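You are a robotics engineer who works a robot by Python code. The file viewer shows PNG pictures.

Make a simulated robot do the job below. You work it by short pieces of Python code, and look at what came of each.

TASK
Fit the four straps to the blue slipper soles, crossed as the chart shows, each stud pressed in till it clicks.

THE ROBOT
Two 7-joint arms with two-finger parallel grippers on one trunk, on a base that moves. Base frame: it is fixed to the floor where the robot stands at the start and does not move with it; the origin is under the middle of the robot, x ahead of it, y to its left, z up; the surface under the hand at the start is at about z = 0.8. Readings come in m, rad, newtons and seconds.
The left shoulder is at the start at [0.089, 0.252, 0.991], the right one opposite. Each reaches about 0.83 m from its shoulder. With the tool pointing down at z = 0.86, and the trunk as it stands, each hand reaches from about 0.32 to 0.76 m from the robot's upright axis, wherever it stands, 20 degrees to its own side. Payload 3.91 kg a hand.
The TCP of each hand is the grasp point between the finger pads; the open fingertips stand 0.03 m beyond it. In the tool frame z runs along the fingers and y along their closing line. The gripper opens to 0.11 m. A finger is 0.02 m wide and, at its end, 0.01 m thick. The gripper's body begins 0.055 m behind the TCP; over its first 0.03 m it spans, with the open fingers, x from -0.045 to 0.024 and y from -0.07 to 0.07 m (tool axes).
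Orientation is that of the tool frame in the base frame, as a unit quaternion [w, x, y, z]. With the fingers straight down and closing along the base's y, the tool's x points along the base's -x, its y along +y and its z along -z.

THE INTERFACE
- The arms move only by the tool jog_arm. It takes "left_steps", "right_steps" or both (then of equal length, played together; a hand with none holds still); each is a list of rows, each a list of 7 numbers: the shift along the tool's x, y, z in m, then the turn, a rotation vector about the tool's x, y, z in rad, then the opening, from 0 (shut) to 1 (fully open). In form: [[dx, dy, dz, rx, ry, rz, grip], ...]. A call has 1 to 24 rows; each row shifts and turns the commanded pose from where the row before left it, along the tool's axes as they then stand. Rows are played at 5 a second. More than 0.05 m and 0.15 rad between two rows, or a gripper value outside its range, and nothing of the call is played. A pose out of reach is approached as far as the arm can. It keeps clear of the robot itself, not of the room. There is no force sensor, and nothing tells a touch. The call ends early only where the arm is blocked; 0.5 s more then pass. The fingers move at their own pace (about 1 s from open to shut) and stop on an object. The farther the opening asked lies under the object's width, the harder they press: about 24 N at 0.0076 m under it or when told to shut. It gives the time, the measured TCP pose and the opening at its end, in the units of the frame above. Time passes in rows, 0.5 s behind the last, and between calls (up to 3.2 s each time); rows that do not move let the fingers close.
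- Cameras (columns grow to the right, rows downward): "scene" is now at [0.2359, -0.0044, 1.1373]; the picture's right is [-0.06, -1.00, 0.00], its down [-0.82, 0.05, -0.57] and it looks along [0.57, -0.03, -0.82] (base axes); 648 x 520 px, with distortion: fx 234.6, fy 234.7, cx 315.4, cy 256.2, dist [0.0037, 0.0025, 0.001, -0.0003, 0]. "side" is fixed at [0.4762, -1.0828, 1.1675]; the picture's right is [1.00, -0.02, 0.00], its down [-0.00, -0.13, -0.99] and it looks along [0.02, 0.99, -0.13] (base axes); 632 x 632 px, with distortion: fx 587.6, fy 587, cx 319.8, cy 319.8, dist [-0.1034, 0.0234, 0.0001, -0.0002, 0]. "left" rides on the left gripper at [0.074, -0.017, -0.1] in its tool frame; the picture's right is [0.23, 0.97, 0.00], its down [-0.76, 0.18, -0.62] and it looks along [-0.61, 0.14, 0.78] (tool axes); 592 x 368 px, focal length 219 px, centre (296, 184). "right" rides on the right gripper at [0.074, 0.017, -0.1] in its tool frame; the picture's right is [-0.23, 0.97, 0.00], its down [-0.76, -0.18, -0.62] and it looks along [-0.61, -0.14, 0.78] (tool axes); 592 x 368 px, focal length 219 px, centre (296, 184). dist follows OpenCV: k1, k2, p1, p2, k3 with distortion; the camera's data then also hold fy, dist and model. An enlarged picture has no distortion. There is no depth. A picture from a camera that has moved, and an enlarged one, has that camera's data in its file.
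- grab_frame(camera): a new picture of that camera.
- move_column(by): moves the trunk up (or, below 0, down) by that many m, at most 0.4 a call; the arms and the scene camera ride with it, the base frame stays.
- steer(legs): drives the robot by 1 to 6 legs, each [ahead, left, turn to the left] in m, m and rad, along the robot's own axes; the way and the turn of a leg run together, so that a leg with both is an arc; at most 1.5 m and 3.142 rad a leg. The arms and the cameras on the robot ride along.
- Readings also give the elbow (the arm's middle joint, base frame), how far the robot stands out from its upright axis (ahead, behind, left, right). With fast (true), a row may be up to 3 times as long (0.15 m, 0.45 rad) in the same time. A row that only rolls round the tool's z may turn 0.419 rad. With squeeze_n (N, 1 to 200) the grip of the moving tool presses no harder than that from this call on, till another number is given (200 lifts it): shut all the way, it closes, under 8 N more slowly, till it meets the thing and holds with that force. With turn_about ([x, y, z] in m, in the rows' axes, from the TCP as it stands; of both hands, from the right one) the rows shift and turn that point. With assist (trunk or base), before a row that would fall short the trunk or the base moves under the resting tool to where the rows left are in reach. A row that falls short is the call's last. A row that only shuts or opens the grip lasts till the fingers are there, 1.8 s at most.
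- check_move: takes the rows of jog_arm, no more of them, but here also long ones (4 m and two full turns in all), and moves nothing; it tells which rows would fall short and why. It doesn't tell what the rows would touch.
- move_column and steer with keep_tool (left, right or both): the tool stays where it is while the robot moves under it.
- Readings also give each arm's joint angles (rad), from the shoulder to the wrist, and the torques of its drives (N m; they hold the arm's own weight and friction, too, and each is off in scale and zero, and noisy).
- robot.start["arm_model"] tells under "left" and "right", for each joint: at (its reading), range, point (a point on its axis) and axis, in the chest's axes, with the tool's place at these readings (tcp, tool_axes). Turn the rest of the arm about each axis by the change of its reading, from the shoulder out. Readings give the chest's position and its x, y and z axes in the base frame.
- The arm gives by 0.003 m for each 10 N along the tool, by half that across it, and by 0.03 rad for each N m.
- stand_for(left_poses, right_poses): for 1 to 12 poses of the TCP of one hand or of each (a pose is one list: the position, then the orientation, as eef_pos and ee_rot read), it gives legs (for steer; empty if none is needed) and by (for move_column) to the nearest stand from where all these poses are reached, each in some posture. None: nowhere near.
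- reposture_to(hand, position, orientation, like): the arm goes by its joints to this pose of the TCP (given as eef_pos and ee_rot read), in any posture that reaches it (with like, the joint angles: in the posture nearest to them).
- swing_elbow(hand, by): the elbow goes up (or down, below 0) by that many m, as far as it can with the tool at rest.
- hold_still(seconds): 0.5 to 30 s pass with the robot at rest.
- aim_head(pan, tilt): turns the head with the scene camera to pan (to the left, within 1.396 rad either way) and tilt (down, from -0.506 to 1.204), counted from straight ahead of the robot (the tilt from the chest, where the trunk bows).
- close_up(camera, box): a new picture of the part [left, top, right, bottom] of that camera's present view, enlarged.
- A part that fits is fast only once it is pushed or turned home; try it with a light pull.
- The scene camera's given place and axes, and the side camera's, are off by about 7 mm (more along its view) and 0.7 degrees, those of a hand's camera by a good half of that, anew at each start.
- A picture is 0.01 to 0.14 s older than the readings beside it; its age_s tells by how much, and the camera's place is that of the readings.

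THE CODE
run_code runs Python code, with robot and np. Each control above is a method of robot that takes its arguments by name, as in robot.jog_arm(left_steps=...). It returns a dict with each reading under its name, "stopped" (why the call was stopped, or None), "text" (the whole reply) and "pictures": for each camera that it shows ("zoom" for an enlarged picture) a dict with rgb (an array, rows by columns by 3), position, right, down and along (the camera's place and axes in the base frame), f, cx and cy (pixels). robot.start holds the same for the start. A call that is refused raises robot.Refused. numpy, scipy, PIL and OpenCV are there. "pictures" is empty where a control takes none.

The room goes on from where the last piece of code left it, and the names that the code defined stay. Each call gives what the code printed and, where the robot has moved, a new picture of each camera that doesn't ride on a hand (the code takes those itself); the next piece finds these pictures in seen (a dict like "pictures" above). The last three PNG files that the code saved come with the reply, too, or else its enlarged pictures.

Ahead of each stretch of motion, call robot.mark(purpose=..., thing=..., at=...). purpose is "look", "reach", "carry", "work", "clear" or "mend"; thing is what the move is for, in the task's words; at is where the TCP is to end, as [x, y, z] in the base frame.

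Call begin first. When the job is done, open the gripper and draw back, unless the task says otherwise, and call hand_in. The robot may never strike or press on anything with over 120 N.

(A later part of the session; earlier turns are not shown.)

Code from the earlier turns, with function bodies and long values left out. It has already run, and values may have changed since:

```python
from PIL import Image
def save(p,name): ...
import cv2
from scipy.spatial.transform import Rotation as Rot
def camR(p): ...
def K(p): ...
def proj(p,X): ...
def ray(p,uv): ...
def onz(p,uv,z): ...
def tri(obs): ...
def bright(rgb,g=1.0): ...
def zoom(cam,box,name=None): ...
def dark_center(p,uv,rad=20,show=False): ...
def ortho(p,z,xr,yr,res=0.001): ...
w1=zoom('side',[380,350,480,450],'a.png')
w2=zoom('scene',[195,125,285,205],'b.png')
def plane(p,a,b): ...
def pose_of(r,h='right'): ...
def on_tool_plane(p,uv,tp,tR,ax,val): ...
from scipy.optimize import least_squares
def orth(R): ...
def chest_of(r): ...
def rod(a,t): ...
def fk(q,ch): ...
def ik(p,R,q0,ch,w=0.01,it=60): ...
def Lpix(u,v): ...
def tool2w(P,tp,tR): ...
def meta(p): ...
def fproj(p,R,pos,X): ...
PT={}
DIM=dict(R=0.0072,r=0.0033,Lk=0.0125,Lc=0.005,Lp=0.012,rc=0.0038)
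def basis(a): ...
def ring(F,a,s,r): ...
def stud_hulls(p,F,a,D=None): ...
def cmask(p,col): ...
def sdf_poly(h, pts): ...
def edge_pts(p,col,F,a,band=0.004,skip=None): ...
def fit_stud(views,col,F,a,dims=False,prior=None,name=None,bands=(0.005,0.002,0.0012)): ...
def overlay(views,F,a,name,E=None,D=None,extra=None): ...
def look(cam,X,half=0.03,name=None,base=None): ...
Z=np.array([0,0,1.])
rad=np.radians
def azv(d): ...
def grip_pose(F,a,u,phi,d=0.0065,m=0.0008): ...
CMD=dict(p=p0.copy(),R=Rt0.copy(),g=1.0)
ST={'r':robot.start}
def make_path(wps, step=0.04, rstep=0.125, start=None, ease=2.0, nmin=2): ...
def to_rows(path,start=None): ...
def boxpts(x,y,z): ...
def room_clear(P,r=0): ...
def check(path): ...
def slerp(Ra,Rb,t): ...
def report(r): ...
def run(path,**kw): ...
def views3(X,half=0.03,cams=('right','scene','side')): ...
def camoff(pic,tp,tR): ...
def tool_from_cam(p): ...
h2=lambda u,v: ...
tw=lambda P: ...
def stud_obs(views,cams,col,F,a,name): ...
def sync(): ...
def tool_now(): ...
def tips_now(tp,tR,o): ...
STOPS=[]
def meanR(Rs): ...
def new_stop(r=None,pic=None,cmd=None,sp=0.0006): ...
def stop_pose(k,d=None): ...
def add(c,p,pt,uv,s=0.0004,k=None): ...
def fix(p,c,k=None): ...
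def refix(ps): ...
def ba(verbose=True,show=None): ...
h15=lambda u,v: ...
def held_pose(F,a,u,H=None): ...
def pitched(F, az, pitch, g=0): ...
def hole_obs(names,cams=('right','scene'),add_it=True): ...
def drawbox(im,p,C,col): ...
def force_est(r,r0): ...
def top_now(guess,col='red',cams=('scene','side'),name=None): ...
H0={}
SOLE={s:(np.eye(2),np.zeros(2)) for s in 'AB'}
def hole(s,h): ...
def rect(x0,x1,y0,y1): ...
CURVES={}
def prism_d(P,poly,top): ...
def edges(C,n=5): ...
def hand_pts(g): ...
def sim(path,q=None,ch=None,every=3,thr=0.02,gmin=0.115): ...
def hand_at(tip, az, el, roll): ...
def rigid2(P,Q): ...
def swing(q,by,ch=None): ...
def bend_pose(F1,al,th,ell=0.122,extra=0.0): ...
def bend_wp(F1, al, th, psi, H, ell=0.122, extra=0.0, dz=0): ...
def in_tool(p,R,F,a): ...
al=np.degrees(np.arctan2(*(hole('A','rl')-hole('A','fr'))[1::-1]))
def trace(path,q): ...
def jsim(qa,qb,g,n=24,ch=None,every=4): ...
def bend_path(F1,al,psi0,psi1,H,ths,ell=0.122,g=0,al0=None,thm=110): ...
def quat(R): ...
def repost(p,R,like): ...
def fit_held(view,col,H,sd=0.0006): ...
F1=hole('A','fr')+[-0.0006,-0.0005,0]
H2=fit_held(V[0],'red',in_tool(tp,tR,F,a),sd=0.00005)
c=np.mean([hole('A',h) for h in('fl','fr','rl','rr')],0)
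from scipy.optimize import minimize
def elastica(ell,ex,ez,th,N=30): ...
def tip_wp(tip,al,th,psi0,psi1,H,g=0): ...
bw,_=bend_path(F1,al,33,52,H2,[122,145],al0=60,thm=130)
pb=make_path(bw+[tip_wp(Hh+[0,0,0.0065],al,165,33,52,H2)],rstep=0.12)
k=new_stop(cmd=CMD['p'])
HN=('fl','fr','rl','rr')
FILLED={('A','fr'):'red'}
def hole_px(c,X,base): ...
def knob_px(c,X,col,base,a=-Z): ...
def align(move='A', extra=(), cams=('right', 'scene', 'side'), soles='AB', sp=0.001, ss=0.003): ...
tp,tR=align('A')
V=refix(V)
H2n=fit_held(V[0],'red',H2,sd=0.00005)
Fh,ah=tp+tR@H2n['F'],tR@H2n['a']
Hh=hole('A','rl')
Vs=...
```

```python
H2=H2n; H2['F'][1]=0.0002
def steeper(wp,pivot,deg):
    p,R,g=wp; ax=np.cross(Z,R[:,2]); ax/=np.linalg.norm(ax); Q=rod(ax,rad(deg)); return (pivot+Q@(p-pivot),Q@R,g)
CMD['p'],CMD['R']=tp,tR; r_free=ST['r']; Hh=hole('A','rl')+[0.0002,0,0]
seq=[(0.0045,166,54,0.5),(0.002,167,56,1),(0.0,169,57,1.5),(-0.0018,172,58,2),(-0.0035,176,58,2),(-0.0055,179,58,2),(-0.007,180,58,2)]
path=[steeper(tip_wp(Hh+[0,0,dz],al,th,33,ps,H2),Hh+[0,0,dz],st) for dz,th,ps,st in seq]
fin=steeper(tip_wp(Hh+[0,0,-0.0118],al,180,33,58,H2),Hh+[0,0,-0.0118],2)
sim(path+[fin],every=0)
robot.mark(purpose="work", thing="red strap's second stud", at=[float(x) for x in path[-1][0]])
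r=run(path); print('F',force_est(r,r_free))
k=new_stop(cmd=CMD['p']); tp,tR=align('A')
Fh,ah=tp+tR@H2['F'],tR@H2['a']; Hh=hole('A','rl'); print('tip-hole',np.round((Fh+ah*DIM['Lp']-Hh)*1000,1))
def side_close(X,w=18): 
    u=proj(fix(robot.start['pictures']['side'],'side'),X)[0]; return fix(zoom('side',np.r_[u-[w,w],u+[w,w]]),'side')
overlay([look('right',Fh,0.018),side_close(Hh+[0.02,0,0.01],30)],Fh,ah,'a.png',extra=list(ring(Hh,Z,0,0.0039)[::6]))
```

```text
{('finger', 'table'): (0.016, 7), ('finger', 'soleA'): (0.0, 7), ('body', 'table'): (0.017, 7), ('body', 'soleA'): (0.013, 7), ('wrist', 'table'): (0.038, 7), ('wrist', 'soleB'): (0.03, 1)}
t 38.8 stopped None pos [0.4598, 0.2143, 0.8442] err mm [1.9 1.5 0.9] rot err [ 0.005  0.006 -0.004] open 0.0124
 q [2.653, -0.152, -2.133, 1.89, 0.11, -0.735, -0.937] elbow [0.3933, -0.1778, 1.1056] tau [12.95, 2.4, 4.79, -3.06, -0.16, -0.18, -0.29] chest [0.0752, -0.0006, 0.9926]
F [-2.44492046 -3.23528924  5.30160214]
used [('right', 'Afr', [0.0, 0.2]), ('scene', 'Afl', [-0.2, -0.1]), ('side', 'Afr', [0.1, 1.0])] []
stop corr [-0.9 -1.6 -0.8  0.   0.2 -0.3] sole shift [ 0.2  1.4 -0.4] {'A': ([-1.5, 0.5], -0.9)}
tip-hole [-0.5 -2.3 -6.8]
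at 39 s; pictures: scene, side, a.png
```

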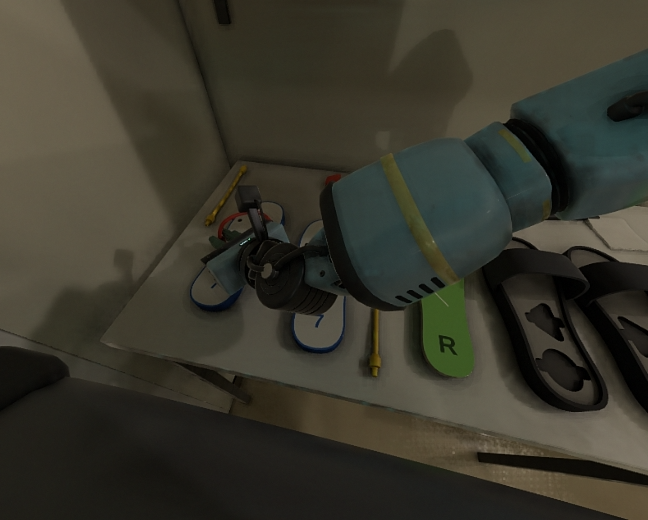

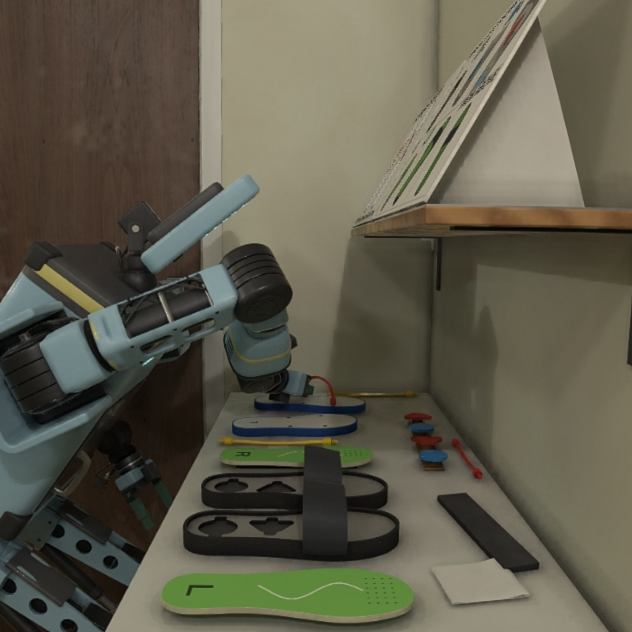

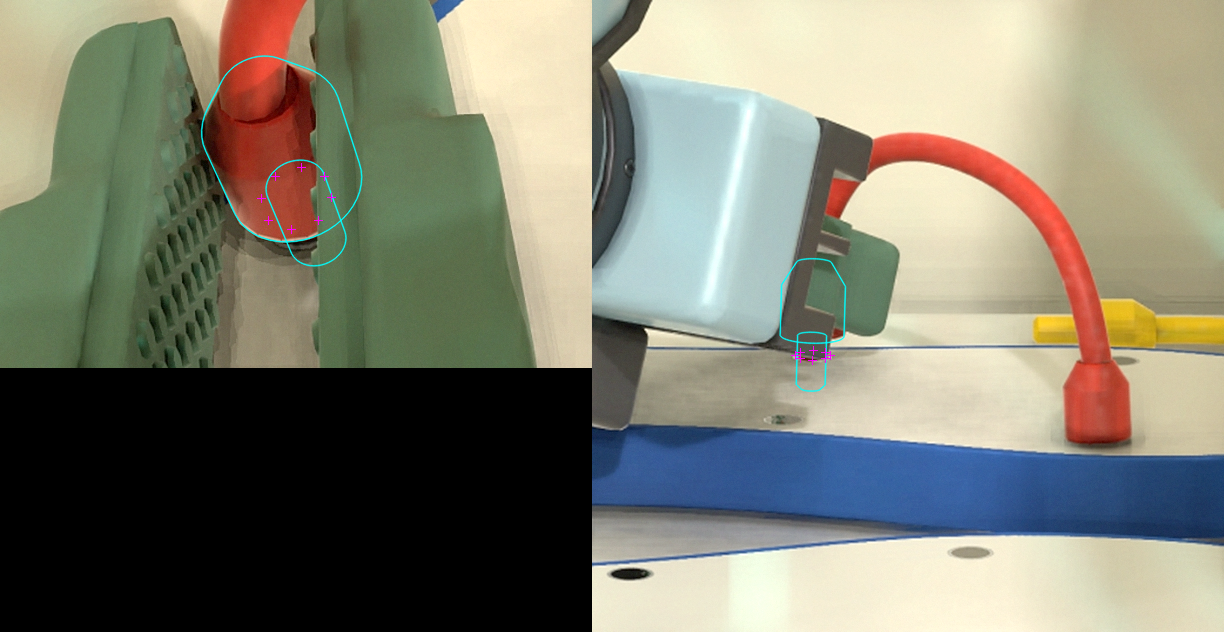

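```python
p_=CMD['p'].copy(); R_=CMD['R']
robot.mark(purpose="work", thing="red strap's second stud", at=[float(x) for x in p_+[0,0,-0.0048]])
r=run([(p_+[0,0,-dz],R_,0) for dz in (0.003,0.006,0.009,0.0115)]); print('F',force_est(r,r_free))
k=new_stop(); tp,tR=align('A')
Fh,ah=tp+tR@H2['F'],tR@H2['a']; Hh=hole('A','rl'); print('F-hole',np.round((Fh-Hh)*1000,1))
pressed=look('right',Fh,0.05); ps_=side_close(Hh+[0.02,0,0.01],30)
overlay([look('right',Fh,0.018),ps_,pressed],Fh,ah,'a.png')
```

```text
t 40.0 stopped None pos [0.4588, 0.2137, 0.8385] err mm [0.9 0.9 6.7] rot err [ 0.014 -0.006 -0.003] open 0.0124
 q [2.583, -0.129, -2.108, 1.887, 0.098, -0.761, -1.009] elbow [0.4012, -0.1793, 1.0817] tau [9.75, 0.53, 2.19, -0.56, 0.72, 0.77, -0.21] chest [0.0739, 0.0003, 0.9945]
F [-0.03872561 -1.78424591 12.07033085]
used [('right', 'Afr', [0.1, 0.2]), ('right', 'Bfl', [-0.0, -0.0]), ('scene', 'Afl', [-0.2, -0.1]), ('scene', 'Bfl', [-0.2, -0.2]), ('side', 'Afr', [-0.0, 0.0])] []
stop corr [-0.3 -2.2 -0.8  0.1  0.1 -0.3] sole shift [-0.4 -1.   0.1] {'A': ([-1.9, -0.5], -0.9)}
F-hole [ 1.1 -1.5 -0.7]
at 40 s; pictures: scene, side, a.png
```

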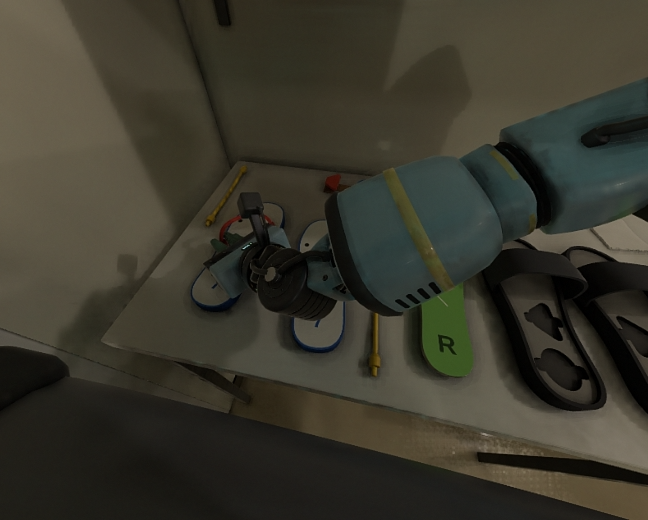

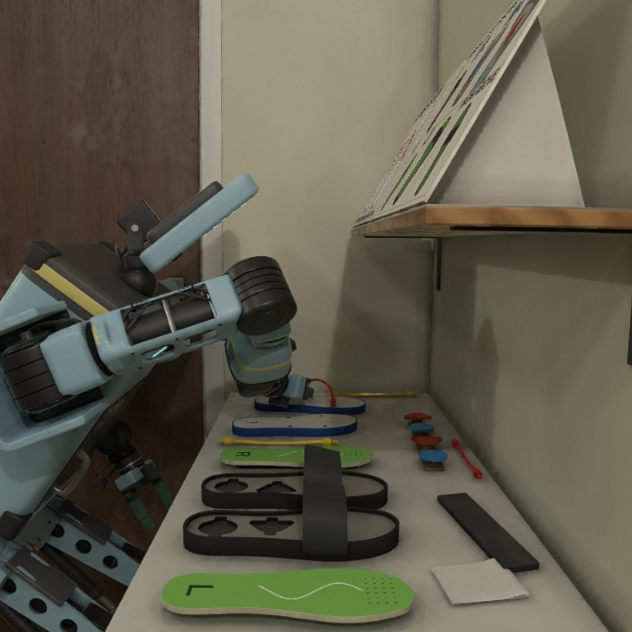

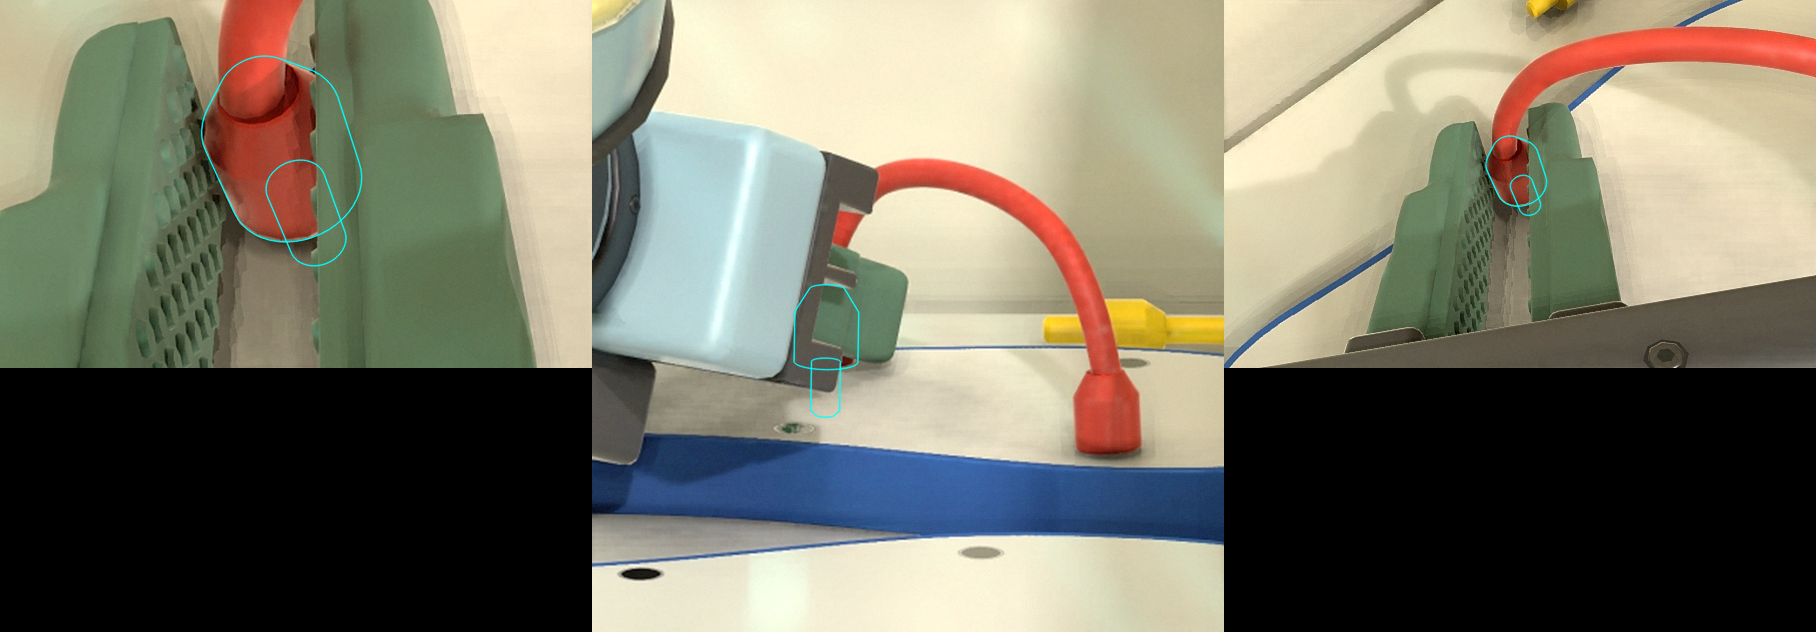

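```python
p_=CMD['p'].copy()
robot.mark(purpose="work", thing="red strap's second stud (light pull)", at=[float(x) for x in p_+[0,0,0.0105]])
r=run([(p_+[0,0,dz],R_,0) for dz in (0.004,0.008,0.0105)]); print('F',force_est(r,r_free))
k=new_stop(cmd=CMD['p']); tp,tR=stop_pose(k); Fh,ah=tp+tR@H2['F'],tR@H2['a']
pulled=look('right',Fh,0.05); pl_=side_close(Hh+[0.02,0,0.01],30)
Image.fromarray(np.hstack([np.vstack([bright(pressed['rgb']),bright(pulled['rgb'])])[:632],bright(ps_['rgb']),bright(pl_['rgb'])])).save('a.png')
```

```text
t 40.9 stopped None pos [0.457, 0.214, 0.8416] err mm [-0.9  1.2 -0.7] rot err [-0.001  0.006  0.   ] open 0.0124
 q [2.606, -0.129, -2.107, 1.888, 0.131, -0.74, -1.014] elbow [0.3995, -0.1847, 1.0951] tau [15.68, 3.28, 7.72, -2.97, -0.64, -0.69, -0.17] chest [0.0757, 0.0001, 0.9944]
F [ 1.04952112  0.88043015 -2.38087491]
at 41 s; pictures: scene, side, a.png
```

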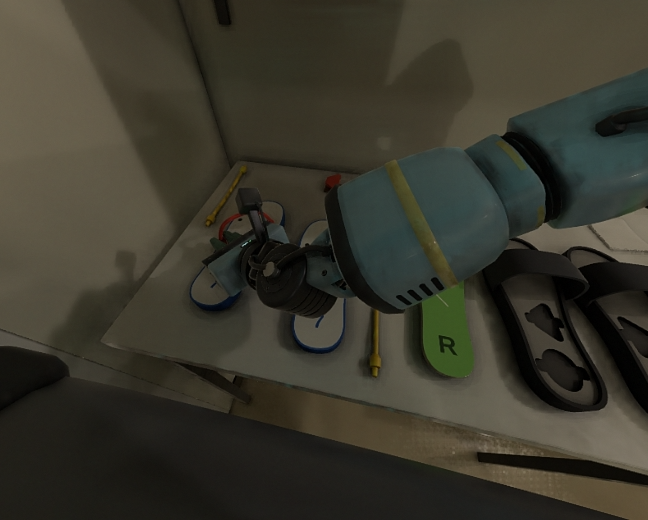

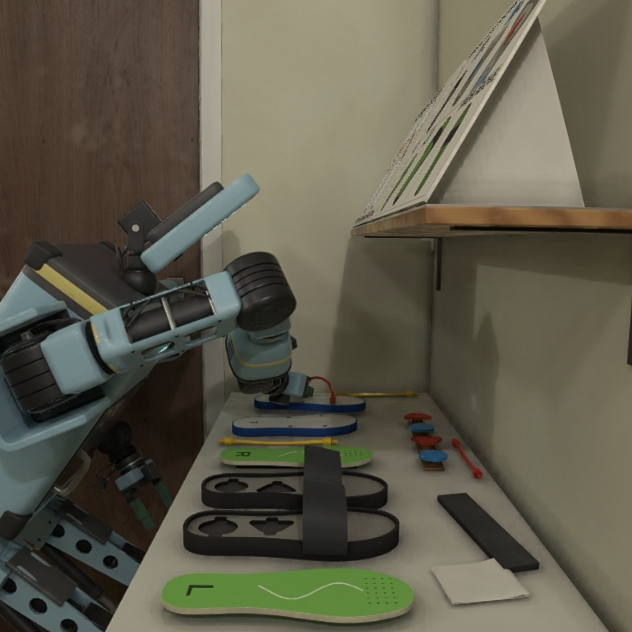

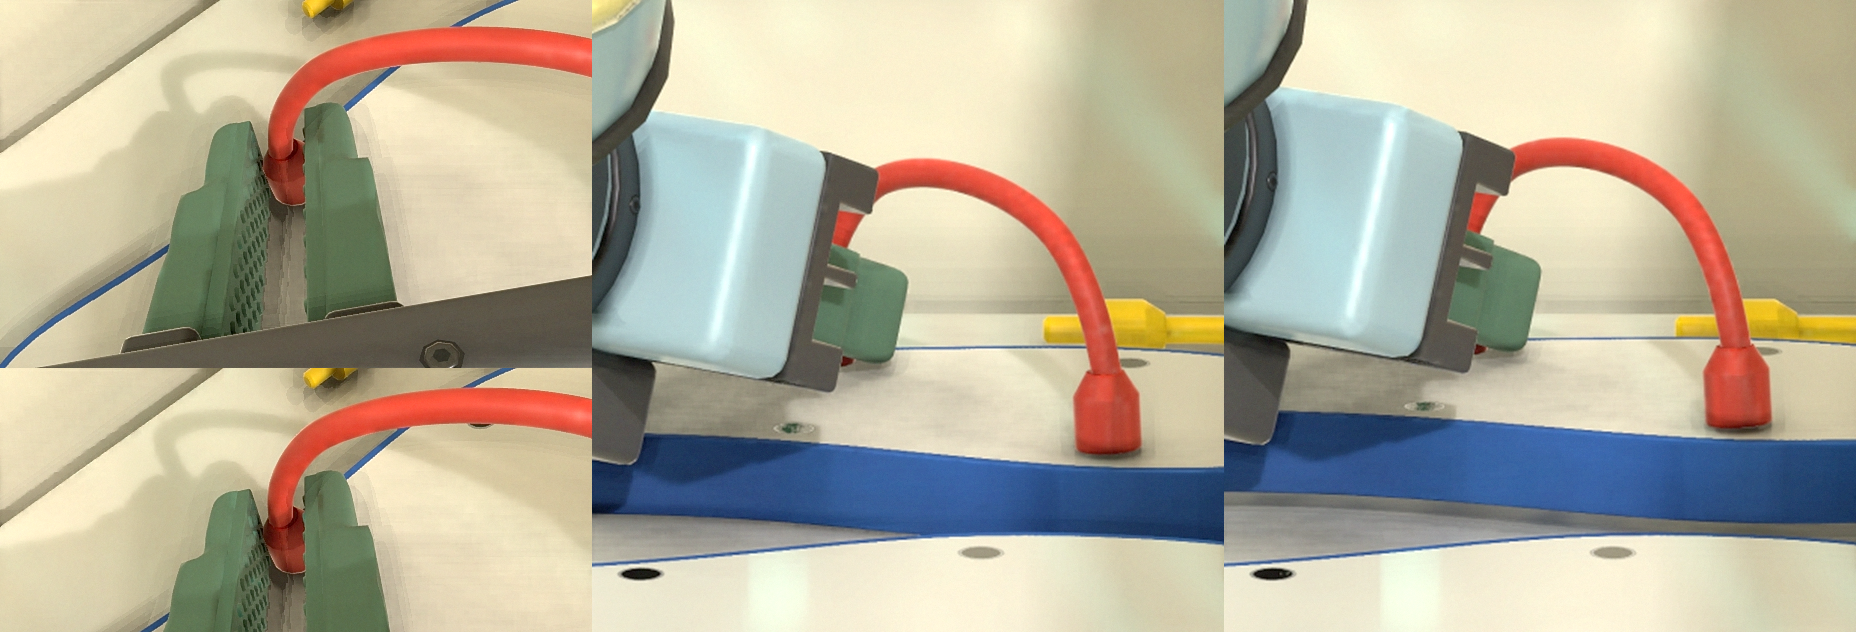

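```python
print(r['text'])
FILLED[('A','rl')]='red'
w1f,w2f=fix(w1,'side'),fix(w2,'scene')
n1,d1=plane(w1f,(309,10),(304,250)); n2,d2=plane(w2f,(180,0),(273,303))
for z in (0.8,1.0): print('corner',np.linalg.solve(np.array([n1,n2,[0,0,1]]),[d1,d2,z]))
print(PT['Y1_far'],PT['R1_r'],PT['T_fl'],PT['T_nl'])
VY=[look('scene',PT['Y1_far']-[0.012,0,0],0.02),look('side',PT['Y1_far']-[0.012,0,0],0.02)]
F_Y1,a_Y1=fit_stud(VY,'yellow',PT['Y1_far']-[0.012,0,0],[1,0,0],name='a.png'); print(F_Y1,a_Y1)
gn=np.array([0.535,0.295,0.807]); VY=[look('scene',gn,0.02),look('side',gn,0.02)]
Fn,an=fit_stud(VY,'yellow',gn,[-1,0,0],name='b.png',bands=(0.008,0.003,0.0012)); print(Fn,an,np.linalg.norm(F_Y1-Fn))
pY,RY=grip_pose(F_Y1,[1,0.02,0],[0,-0.05,1],63)
pI,RI=grip_pose(hole('A','fl'),-Z,-azv(130),63)
s=robot.stand_for(right_poses=[[float(x) for x in pY]+quat(RY),[float(x) for x in pI]+quat(RI)]); print(s['text'])
```

```text
time_s: 40.9
left_eef_pos: [0.1234, 0.1956, 0.5604]
left_ee_rot: [0.282, 0.072, 0.955, -0.066]
left_opening: 0.1098
left_joint angles: [-0.735, 0.12, -0.157, 2.457, -0.054, -0.504, 0.002]
left_joint torques: [-6.98, -0.07, -0.48, 6.51, 0.08, 0.79, -0.01]
left_elbow: [-0.2285, 0.287, 0.893]
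right_eef_pos: [0.457, 0.214, 0.8416]
right_ee_rot: [-0.272, 0.727, 0.401, 0.486]
right_opening: 0.0124
right_joint angles: [2.606, -0.129, -2.107, 1.888, 0.131, -0.74, -1.014]
right_joint torques: [15.68, 3.28, 7.72, -2.97, -0.64, -0.69, -0.17]
right_elbow: [0.3995, -0.1847, 1.0951]
right joints allow a turn about the tool's z of: [4.189, -0.349]
trunk travel left (down, up): [-0.243, 0.272]
robot x, y, heading: [-0.0016, 0.0031, 0.001]
stands out: [0.49, 0.322, 0.344, 0.314]
chest position: [0.0757, 0.0001, 0.9944]
chest axes: [[0.8018, 0.0, -0.5976], [0.0, 1.0, 0.0], [0.5976, 0.0, 0.8018]]
head pan, tilt: [0.201, 0.902]
corner [0.78128602 0.37268074 0.8       ]
corner [0.77888463 0.37176453 1.        ]
[0.73826587 0.30067121 0.80686406] [ 0.74516137 -0.21402191  0.80710413] [0.77050355 0.33694394 0.79974773] [0.28371517 0.33583366 0.79990397]
[0.7263794  0.30027476 0.8066621 ] [0.99976259 0.01668002 0.0140191 ]
[0.53140999 0.29589834 0.80673117] [-0.99991169  0.0044949  -0.01250622] 0.19501854164934088
legs: [[0.075, 0.075, 0.0], [0.0, 0.0, 0.524]]
by: 0.0
at 41 s; pictures: scene, side, a.png, b.png
```

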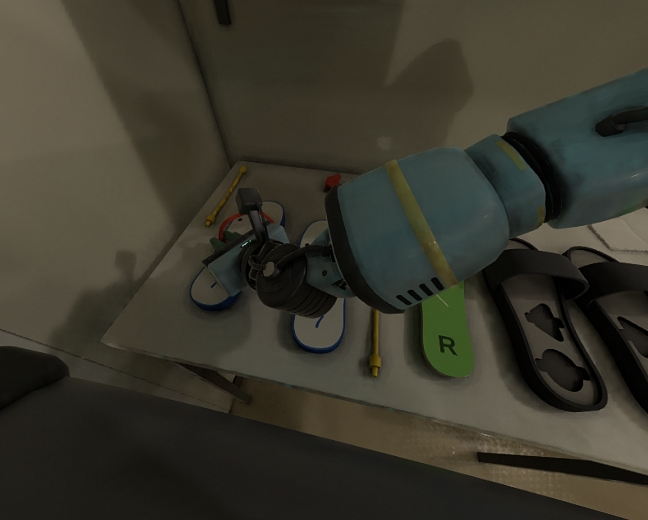

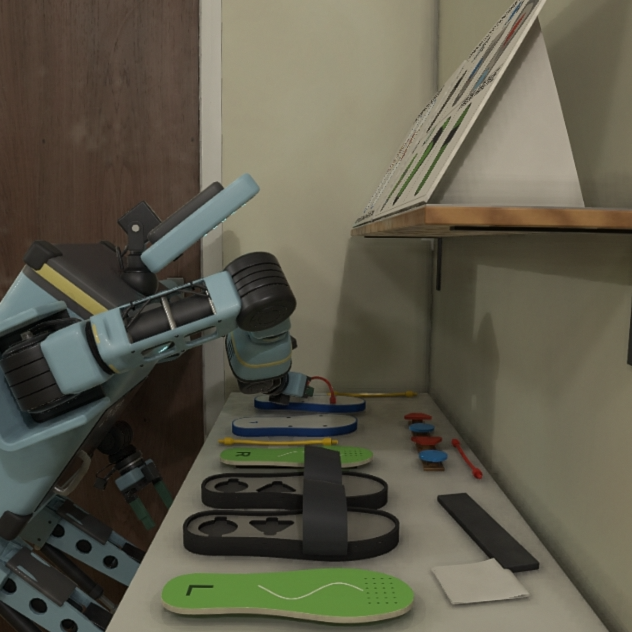

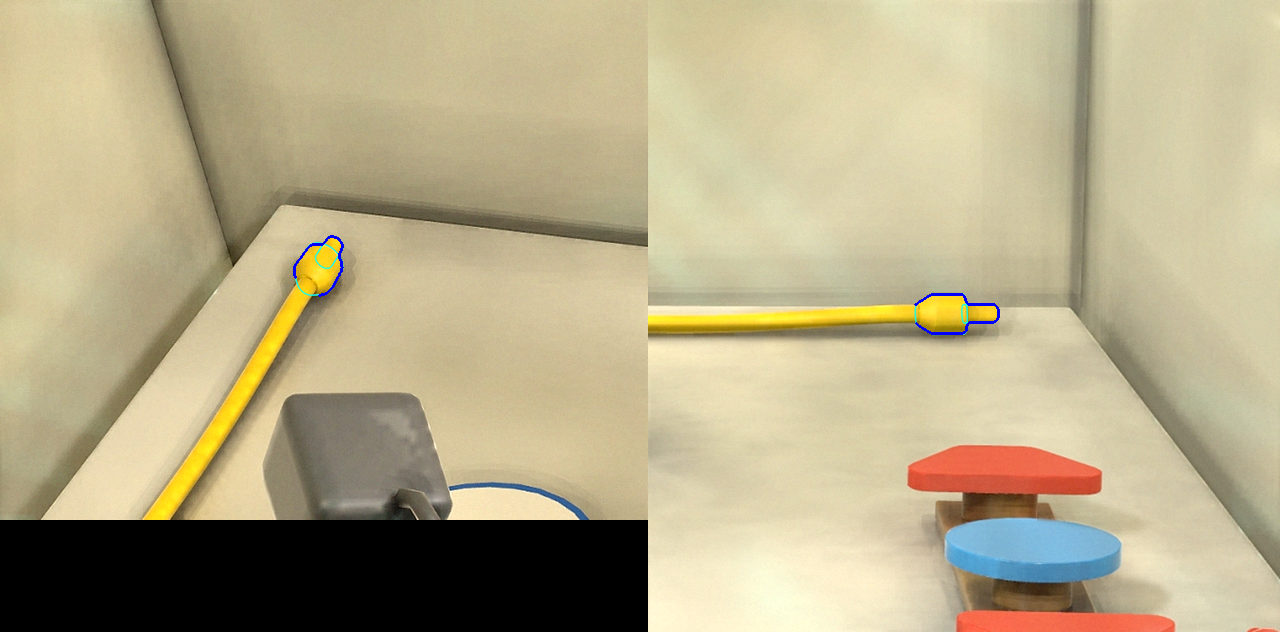

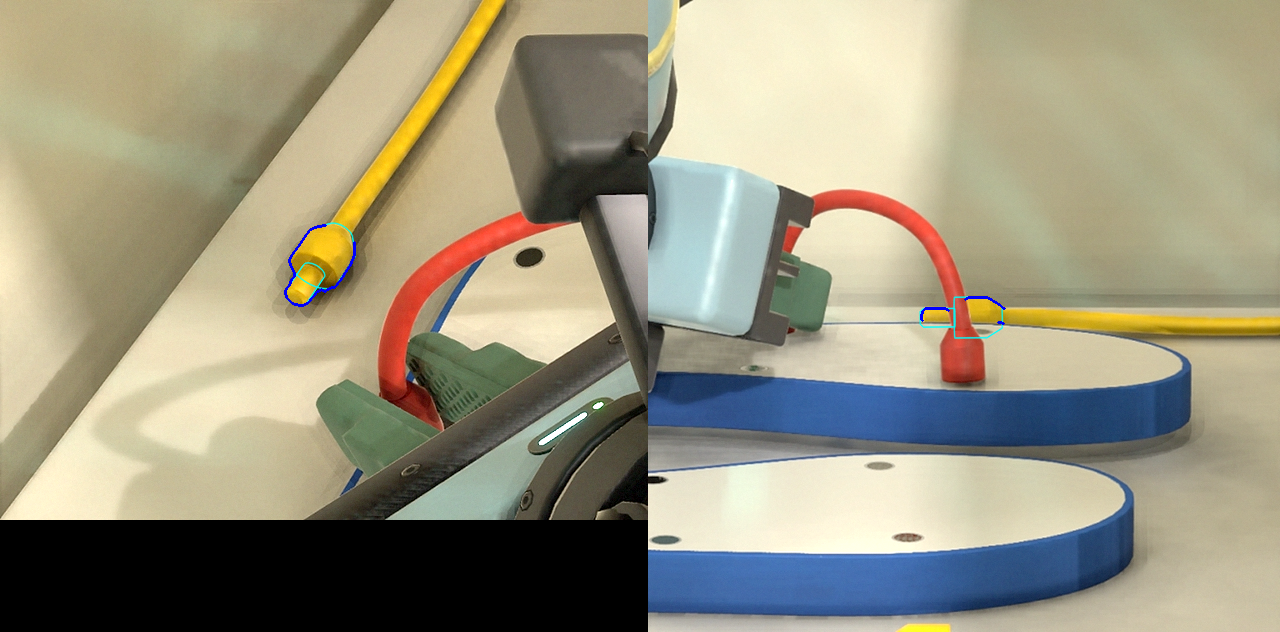

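```python
def room_clear(P,r=0):
    P=np.atleast_2d(P); o={}
    o['back']=(0.779-P[:,0]).min()-r; o['left']=(0.371-P[:,1]).min()-r
    o['table']=np.where(P[:,2]>0.80,np.hypot(np.maximum(0.283-P[:,0],0),P[:,2]-0.80),np.maximum(0.283-P[:,0],P[:,2]-0.80)).min()-r
    o['shelf']=np.hypot(np.maximum(0.57-P[:,0],0),np.maximum(1.188-P[:,2],0)).min()-r
    o['bracket']=np.sqrt(np.maximum(0.765-P[:,0],0)**2+np.maximum(1.055-P[:,2],0)**2+np.maximum(np.abs(P[:,1]-0.295)-0.015,0)**2).min()-r
    return o
def arch(s,h1,h2,ell):
    a_,b_=hole(s,h1),hole(s,h2); d=np.linalg.norm(b_-a_); e=elastica(ell,d,0,np.pi); u=(b_-a_)/d
    C=a_+np.outer(e['x'],u)+np.outer(e['z']+0.016,Z); st=[x+Z*z for x in(a_,b_) for z in(0.003,0.009)]
    return (np.vstack([C,st]),0.005)
CURVES.clear(); CURVES['redA']=arch('A','fr','rl',0.122)
def move_frame(b0,b1):
    R0_,R1_=rod(Z,b0[2]),rod(Z,b1[2]); Q=R1_@R0_.T; return Q,np.r_[b1[:2],0]-Q@np.r_[b0[:2],0]
b0=np.array(r['robot x, y, heading']); b1=np.array([0.095,-0.052,rad(33)])
Q,t_=move_frame(b0,b1); ch=chest_of(r); ch1=(Q@ch[0]+t_,Q@ch[1])
p_=CMD['p'].copy(); R_=CMD['R']
pY,RY=grip_pose([F_Y1[0],F_Y1[1],0.807],[1,0.02,0],[0,-0.04,1],63)
pmid=np.array([0.545,0.135,0.935]); pm_,Rm_=Q.T@(pmid-t_),Q.T@RY; print(pm_)
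start=(p_+[0,0,-0.003],R_,0.3)
pa=make_path([(p_-0.028*azv(58)+[0,0,0.014],R_,0.3),hand_at([0.445,0.13,0.90],62,48,-5)+(0.3,),(pm_*[1,0,1]+[0,0.02,0],slerp(hand_at([0,0,0],62,48,-5)[1],Rm_,0.6),.3),(pm_,Rm_,0.3)],start=start,rstep=0.145,ease=1.5)
print(len(pa)); qa=sim(pa); check(pa)
preY=pY-0.035*RY[:,2]
pb=make_path([(np.array([0.64,0.255,0.905]),RY,.3),(preY,RY,.3),(pY,RY,.3)],start=(pmid,RY,.3)); qb=sim(pb,qa,ch1)
check(pa+[(Q.T@(p-t_),Q.T@R,g) for p,R,g in pb])
```

```text
[ 0.47773727 -0.08467688  0.935     ]
18
0 [0.451 0.203 0.846] [ 2.62 -0.1  -2.1   1.94  0.12 -0.77 -1.01] el [ 0.4  -0.19  1.1 ] wr [0.36 0.05 0.92] 
3 [0.436 0.132 0.91 ] [ 2.92  0.11 -2.04  2.08  0.92 -0.46 -1.65] el [ 0.35 -0.26  1.19] wr [0.36 0.   1.03] 
6 [0.444 0.083 0.928] [ 2.91  0.21 -1.92  1.95  1.85 -0.72 -2.81] el [ 0.35 -0.29  1.19] wr [ 0.4  -0.    1.09] 
8 [0.459 0.062 0.932] [ 2.7   0.32 -1.7   1.92  1.7  -1.11 -2.94] el [ 0.38 -0.33  1.13] wr [ 0.42 -0.02  1.11] ERR 0.047
9 [0.467 0.052 0.934] [ 2.45  0.24 -1.44  1.96  1.48 -1.43 -2.94] el [ 0.41 -0.3   1.07] wr [0.39 0.   1.1 ] ERR 0.044
10 [0.473 0.041 0.934] [ 2.45  0.23 -1.44  2.    1.43 -1.51 -2.94] el [ 0.41 -0.3   1.07] wr [0.37 0.   1.09] ERR 0.067
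11 [0.477 0.028 0.935] [ 2.45  0.22 -1.44  2.03  1.43 -1.59 -2.94] el [ 0.41 -0.3   1.07] wr [0.36 0.01 1.09] ERR 0.089
12 [0.478 0.01  0.935] [ 2.45  0.21 -1.44  2.08  1.43 -1.69 -2.94] el [ 0.41 -0.29  1.07] wr [0.34 0.01 1.09] ERR 0.108
13 [ 0.478 -0.009  0.935] [ 2.45  0.2  -1.44  2.14  1.43 -1.8  -2.94] el [ 0.41 -0.29  1.07] wr [0.32 0.01 1.08] ERR 0.127
14 [ 0.478 -0.031  0.935] [ 2.45  0.25 -1.44  2.23  1.43 -1.8  -2.94] el [ 0.41 -0.3   1.06] wr [ 0.31 -0.01  1.08] ERR 0.146
15 [ 0.478 -0.053  0.935] [ 2.45  0.29 -1.44  2.32  1.43 -1.8  -2.94] el [ 0.41 -0.32  1.06] wr [ 0.3  -0.03  1.07] ERR 0.168
16 [ 0.478 -0.077  0.935] [ 2.45  0.34 -1.44  2.4   1.43 -1.8  -2.94] el [ 0.41 -0.33  1.06] wr [ 0.28 -0.05  1.06] ERR 0.192
17 [ 0.478 -0.085  0.935] [ 2.45  0.35 -1.44  2.43  1.43 -1.8  -2.94] el [ 0.4  -0.34  1.06] wr [ 0.28 -0.06  1.06] ERR 0.200
{('finger', 'soleA'): (0.007, 0), ('finger', 'redA'): (0.006, 0), ('wrist', 'soleB'): (0.035, 0)}
right hand would fall short: row 9, 10, 11, 12, 13, 14, 15, 16, 17, 18 (row 9: joint 7 at its end (1 is at the shoulder); short by 0.007 m and 0.087 rad; another posture of the arm reaches the last pose; with assist the robot looks for a place from which the rows are in reach)
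0 [0.55  0.143 0.935] [ 2.45  0.34 -1.44  2.41  1.43 -1.8  -2.94] el [ 0.62 -0.12  1.06] wr [0.36 0.06 1.06] ERR 0.204
1 [0.567 0.167 0.933] [ 2.45  0.33 -1.44  2.32  1.43 -1.8  -2.94] el [ 0.62 -0.11  1.06] wr [0.37 0.08 1.07] ERR 0.217
2 [0.59  0.197 0.927] [ 2.45  0.3  -1.44  2.21  1.43 -1.8  -2.94] el [ 0.62 -0.1   1.06] wr [0.39 0.1  1.08] ERR 0.235
3 [0.613 0.226 0.917] [ 2.45  0.28 -1.44  2.11  1.43 -1.8  -2.94] el [ 0.61 -0.1   1.06] wr [0.4  0.13 1.09] ERR 0.255
4 [0.638 0.253 0.906] [ 2.45  0.26 -1.44  2.01  1.43 -1.8  -2.94] el [ 0.61 -0.09  1.06] wr [0.42 0.15 1.1 ] ERR 0.275
5 [0.662 0.279 0.89 ] [ 2.45  0.24 -1.44  1.92  1.43 -1.8  -2.94] el [ 0.61 -0.08  1.07] wr [0.43 0.17 1.1 ] ERR 0.297
6 [0.685 0.297 0.866] [ 2.45  0.23 -1.44  1.85  1.43 -1.8  -2.94] el [ 0.61 -0.08  1.07] wr [0.44 0.18 1.11] ERR 0.318
7 [0.699 0.299 0.841] [ 2.45  0.24 -1.44  1.85  1.43 -1.8  -2.94] el [ 0.61 -0.08  1.07] wr [0.45 0.18 1.11] ERR 0.333
8 [0.703 0.299 0.832] [ 2.45  0.24 -1.44  1.85  1.43 -1.8  -2.94] el [ 0.61 -0.08  1.07] wr [0.45 0.18 1.11] ERR 0.337
{('finger', 'table'): (-0.001, 8), ('wrist', 'left'): (0.033, 8), ('finger', 'Y1'): (0.006, 7)}
right hand would fall short: row 8, 9, 10, 11, 12, 13, 14, 15, 16, 17, 18, 19, 20, 21, 22, 23, 24 (row 8: joint 7 at its end (1 is at the shoulder); short by 0.007 m and 0.087 rad; another posture of the arm reaches the last pose; with assist the robot looks for a place from which the rows are in reach)
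at 41 s; pictures: scene, side
```

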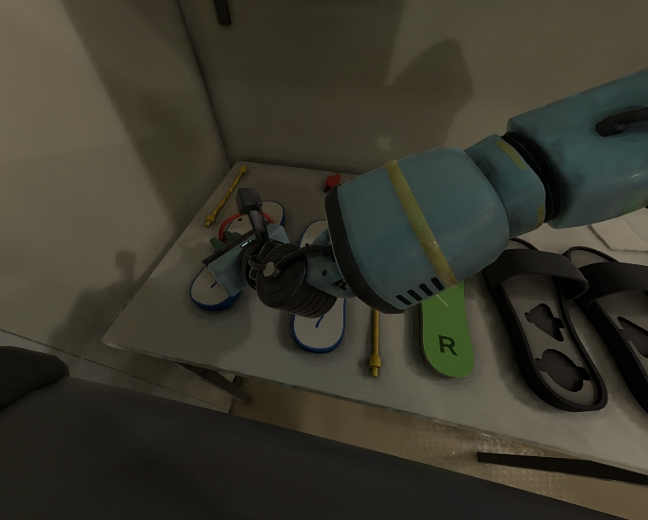

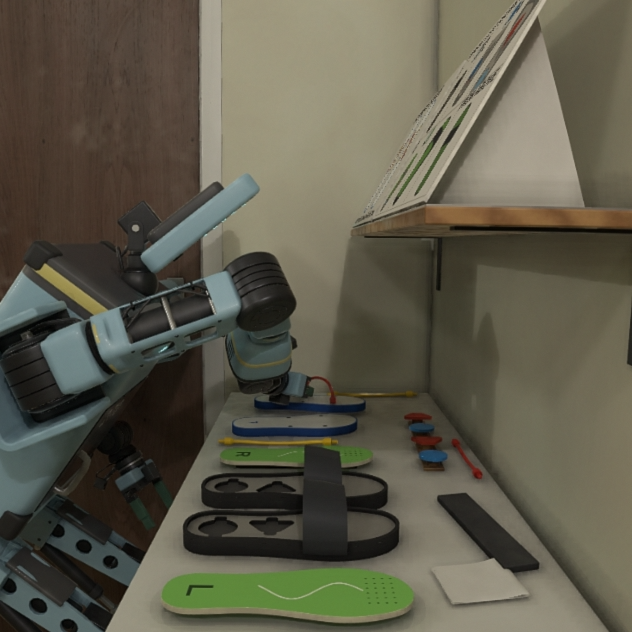

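```python
pa=make_path([(p_-0.028*azv(58)+[0,0,0.014],R_,0.3),hand_at([0.445,0.15,0.915],62,30,0)+(0.3,)],start=start,step=0.035); qa=sim(pa,every=5); print(len(pa))
qY,e=ik(pY,RY,np.array([2.4,0.0,-1.6,0.8,-1.3,1.3,-1.7]),ch1); print(np.round(qY,2),e,fk(qY,ch1)[2][3])
qm,e=ik(pm_,Rm_,np.array([2.4,0.5,-1.6,1.8,-1.5,1.5,-1.3]),ch); qm=swing(qm,1.06-fk(qm,ch)[2][3][2]); print(np.round(qm,2),e)
jsim(qa,qm,0.3)
qb=sim(pb,qm,ch1)
HELD=in_tool(pY,RY,np.array([F_Y1[0],F_Y1[1],0.807]),np.array([1,0.02,0])/np.hypot(1,.02))
Hh=hole('A','fl')
wl=[pitched([0.712,0.295,0.84],182,6),pitched([0.655,0.265,0.868],183,28),pitched([0.60,0.24,0.878],172,58),pitched([0.565,0.228,0.872],148,82),pitched(Hh+[0.002,0,0.035],133,90),pitched(Hh+[0,0,0.021],132,90)]
pc=make_path(wl,start=(pY,RY,0),rstep=0.135); print(len(pc)); qc=sim(pc,qb,ch1)
```

```text
0 [0.454 0.207 0.843] [ 2.61 -0.11 -2.11  1.92  0.12 -0.76 -1.01] el [ 0.4  -0.19  1.1 ] wr [0.36 0.06 0.91] 
5 [0.433 0.127 0.93 ] [ 2.95  0.15 -2.08  2.16  0.44 -0.48 -1.17] el [ 0.35 -0.27  1.2 ] wr [ 0.36 -0.02  1.02] 
{('finger', 'soleA'): (0.005, 0), ('finger', 'redA'): (0.007, 0), ('wrist', 'soleB'): (0.034, 0)}
6
[ 2.44 -0.01 -1.95  1.   -1.65  1.33 -1.54] 1.8471606825648412e-05 [ 0.56878817 -0.01121014  1.04632258]
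[ 2.44  0.39 -1.42  2.02 -1.69  1.93 -1.01] 3.3975671282429613e-06
0 [0.433 0.127 0.93 ] z [ 0.41  0.76 -0.5 ] el [ 0.35 -0.27  1.2 ] wr [ 0.36 -0.02  1.02]
4 [0.349 0.157 0.948] z [-0.04  0.88 -0.47] el [ 0.36 -0.29  1.18] wr [ 0.36 -0.01  1.04]
8 [0.29  0.135 0.945] z [-0.36  0.75 -0.55] el [ 0.37 -0.3   1.15] wr [ 0.36 -0.01  1.05]
12 [0.283 0.088 0.924] z [-0.43  0.52 -0.74] el [ 0.38 -0.31  1.13] wr [ 0.36 -0.01  1.06]
16 [0.327 0.035 0.902] z [-0.25  0.28 -0.93] el [ 0.39 -0.32  1.11] wr [ 0.37 -0.02  1.08]
20 [ 0.404 -0.019  0.903] z [ 0.09  0.05 -0.99] el [ 0.4  -0.34  1.08] wr [ 0.39 -0.03  1.09]
24 [ 0.478 -0.085  0.935] z [ 0.4  -0.21 -0.89] el [ 0.4  -0.35  1.06] wr [ 0.4  -0.05  1.1 ]
{}
0 [0.55  0.143 0.935] [ 2.44  0.38 -1.43  1.99 -1.71  1.92 -1.03] el [ 0.62 -0.13  1.06] wr [0.46 0.13 1.1 ] 
3 [0.613 0.226 0.917] [ 2.4   0.23 -1.5   1.58 -1.85  1.79 -1.29] el [ 0.61 -0.08  1.05] wr [0.53 0.22 1.09] 
6 [0.685 0.297 0.866] [ 2.31  0.03 -1.57  1.07 -1.95  1.59 -1.56] el [ 0.58 -0.02  1.02] wr [0.6  0.29 1.03] 
8 [0.703 0.299 0.832] [ 2.26  0.03 -1.6   1.   -1.98  1.52 -1.59] el [ 0.58 -0.02  1.  ] wr [0.62 0.29 1.  ] 
{('finger', 'table'): (-0.001, 8), ('wrist', 'left'): (0.033, 8), ('finger', 'Y1'): (0.006, 7)}
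17
0 [0.701 0.298 0.841] [ 2.28  0.02 -1.59  0.98 -1.96  1.54 -1.62] el [ 0.58 -0.01  1.  ] wr [0.62 0.29 1.01] 
3 [0.658 0.273 0.896] [ 2.32  0.05 -1.41  0.95 -1.67  1.76 -1.73] el [ 0.58 -0.03  1.02] wr [0.64 0.27 1.08] 
6 [0.624 0.25  0.908] [ 2.26  0.1  -1.26  0.91 -1.42  1.88 -1.66] el [ 0.59 -0.04  1.01] wr [0.68 0.25 1.09] 
9 [0.602 0.233 0.91 ] [ 2.14  0.2  -1.12  1.01 -1.2   1.86 -1.4 ] el [ 0.61 -0.07  0.97] wr [0.71 0.21 1.06] 
12 [0.587 0.218 0.901] [ 1.94  0.39 -0.99  1.31 -1.08  1.58 -1.11] el [ 0.63 -0.13  0.91] wr [0.72 0.14 1.01] 
15 [0.554 0.211 0.872] [ 1.72  0.57 -0.95  1.7  -1.17  1.14 -0.84] el [ 0.62 -0.2   0.86] wr [0.67 0.09 0.96] 
16 [0.553 0.21  0.862] [ 1.7   0.57 -0.96  1.71 -1.19  1.12 -0.84] el [ 0.62 -0.21  0.85] wr [0.67 0.08 0.95] 
{('finger', 'table'): (0.01, 0), ('finger', 'Y1'): (-0.003, 0), ('wrist', 'back'): (0.011, 11), ('wrist', 'left'): (0.032, 0), ('wrist', 'bracket'): (0.036, 8), ('fore', 'back'): (0.012, 11), ('fore', 'table'): (-0.003, 16), ('upper', 'table'): (-0.0, 16), ('fore', 'band'): (0.028, 16), ('upper', 'band'): (-0.036, 16), ('fore', 'insole'): (-0.005, 16), ('fore', 'sandal'): (-0.018, 16), ('fore', 'rack'): (-0.005, 16), ('upper', 'sandal'): (-0.015, 16), ('upper', 'rack'): (0.0, 15), ('fore', 'strip'): (0.029, 16), ('upper', 'insole'): (-0.002, 16), ('upper', 'strip'): (0.032, 16)}
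at 41 s; pictures: none, as the robot has not moved
```

```python
robot.mark(purpose="clear", thing="red strap's second stud", at=[float(x) for x in pa[-1][0]])
r=run([(p_+[0,0,-0.003],R_,0),(p_+[0,0,-0.003],R_,0.3)]+pa)
k=new_stop(cmd=CMD['p'])
ch=chest_of(r); qm,e=ik(pm_,Rm_,qm,ch); qm=swing(qm,1.12-fk(qm,ch)[2][3][2]); print(np.round(qm,2))
jsim(np.array(r['right_joint angles']),qm,0.3)
look('side',hole('A','rl')+[0.03,-0.03,0.02],0.03,'a.png'); look('scene',hole('A','rl')+[0.03,-0.03,0.02],0.06,'b.png')
```

```text
t 43.2 stopped None pos [0.4353, 0.129, 0.927] err mm [ 2.5  1.9 -3. ] rot err [-0.001  0.003  0.001] open 0.0325
 q [2.834, 0.197, -1.991, 2.15, 0.579, -0.534, -1.403] elbow [0.3679, -0.2884, 1.1662] tau [14.1, 2.03, 6.41, -4.04, -0.38, -0.16, -0.1] chest [0.075, -0.0003, 0.9944]
[ 2.67  0.39 -1.66  2.02 -1.57  1.7  -1.  ]
0 [0.435 0.128 0.927] z [ 0.4   0.76 -0.5 ] el [ 0.37 -0.29  1.17] wr [ 0.36 -0.02  1.02]
4 [0.373 0.156 0.959] z [ 0.05  0.91 -0.4 ] el [ 0.37 -0.3   1.16] wr [ 0.36 -0.02  1.04]
8 [0.32  0.14  0.961] z [-0.27  0.84 -0.47] el [ 0.37 -0.31  1.15] wr [ 0.37 -0.02  1.05]
12 [0.304 0.096 0.936] z [-0.39  0.63 -0.67] el [ 0.38 -0.32  1.14] wr [ 0.38 -0.02  1.06]
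16 [0.335 0.04  0.907] z [-0.26  0.36 -0.9 ] el [ 0.38 -0.33  1.14] wr [ 0.38 -0.03  1.08]
20 [ 0.404 -0.021  0.902] z [ 0.06  0.08 -1.  ] el [ 0.38 -0.34  1.13] wr [ 0.39 -0.04  1.09]
24 [ 0.478 -0.085  0.935] z [ 0.4  -0.21 -0.89] el [ 0.38 -0.35  1.12] wr [ 0.4  -0.05  1.1 ]
{}
at 43 s; pictures: scene, side, a.png, b.png
```

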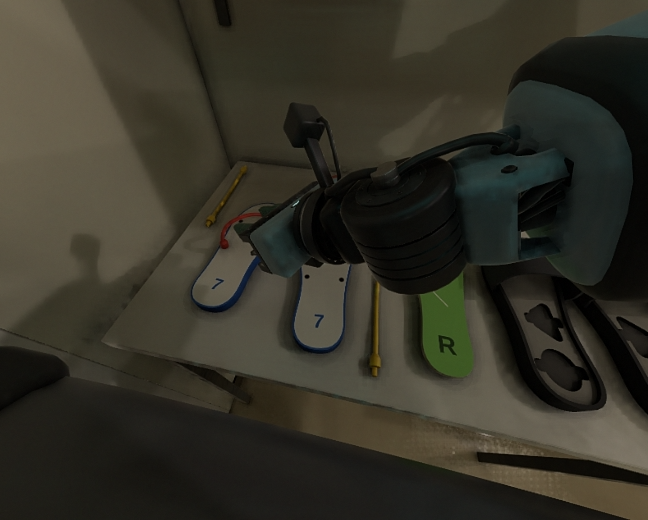

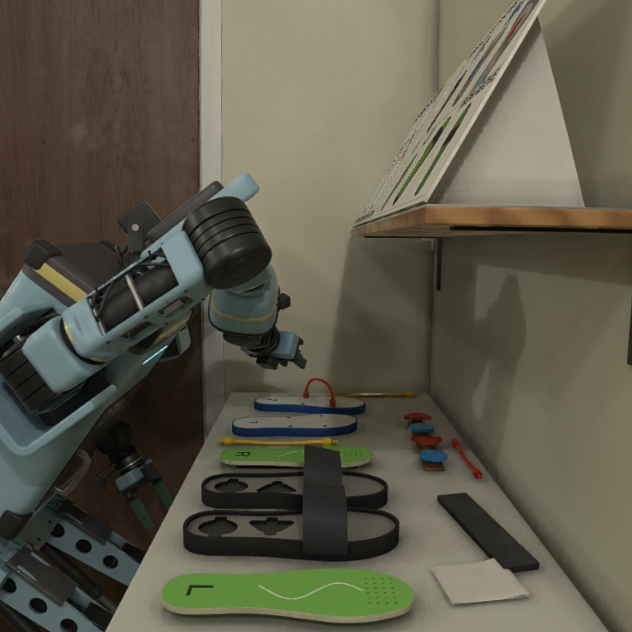

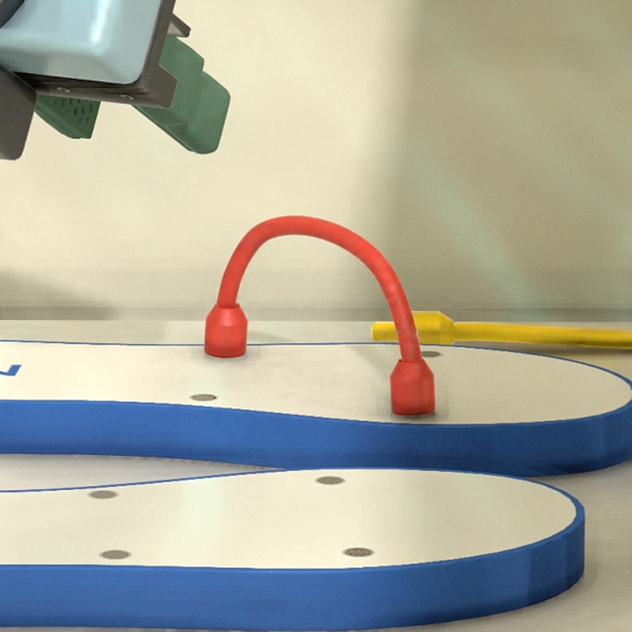

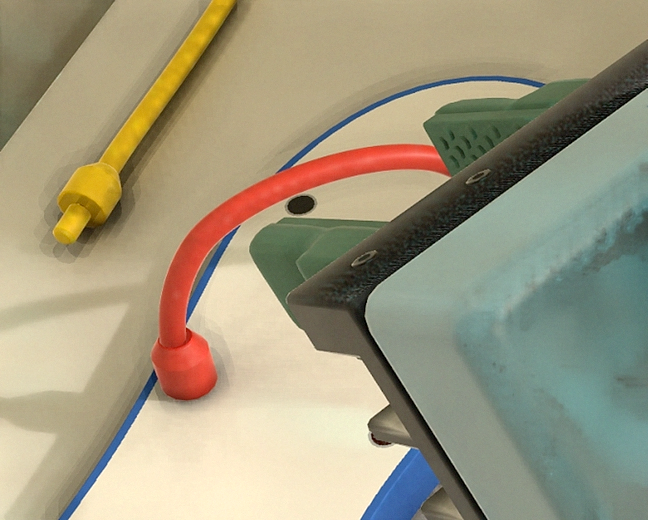

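```python
qm=swing(qm,1.05-fk(qm,ch)[2][3][2]); print(np.round(qm,2))
robot.mark(purpose="reach", thing="yellow strap", at=[float(x) for x in pm_])
r=repost(pm_,Rm_,qm)
k=new_stop(cmd=CMD['p']); print(r['stands out'])
tp,tR=align('A')
```

```text
[ 2.41  0.38 -1.39  2.02 -1.72  1.96 -1.02]
t 47.3 stopped None pos [0.4771, -0.0847, 0.9344] err mm [-0.6 -0.  -0.6] rot err [-0.003  0.003 -0.001] open 0.0325
 q [2.555, 0.398, -1.539, 2.019, -1.628, 1.813, -1.002] elbow [0.3892, -0.353, 1.0926] tau [15.79, 0.64, 7.43, -3.0, -0.23, 0.25, -0.15] chest [0.0752, -0.0004, 0.9942]
[0.511, 0.322, 0.344, 0.41]
used [('scene', 'Afl', [-0.0, 0.0]), ('scene', 'Afr', [1.1, -0.1]), ('scene', 'Arl', [-1.0, 0.3]), ('scene', 'Arr', [-0.0, -0.2]), ('scene', 'Bfl', [-0.0, -0.2]), ('scene', 'Bfr', [-0.2, -0.2]), ('scene', 'Brl', [-0.0, -0.2]), ('scene', 'Brr', [-0.1, -0.3]), ('side', 'Afr', [0.1, 0.1])] []
stop corr [0. 0. 0. 0. 0. 0.] sole shift [-0.3 -0.6 -0.1] {'A': ([-2.2, -1.1], -1.0)}
at 47 s; pictures: scene, side, 382_zoom.png, 384_zoom.png, 385_zoom.png
```

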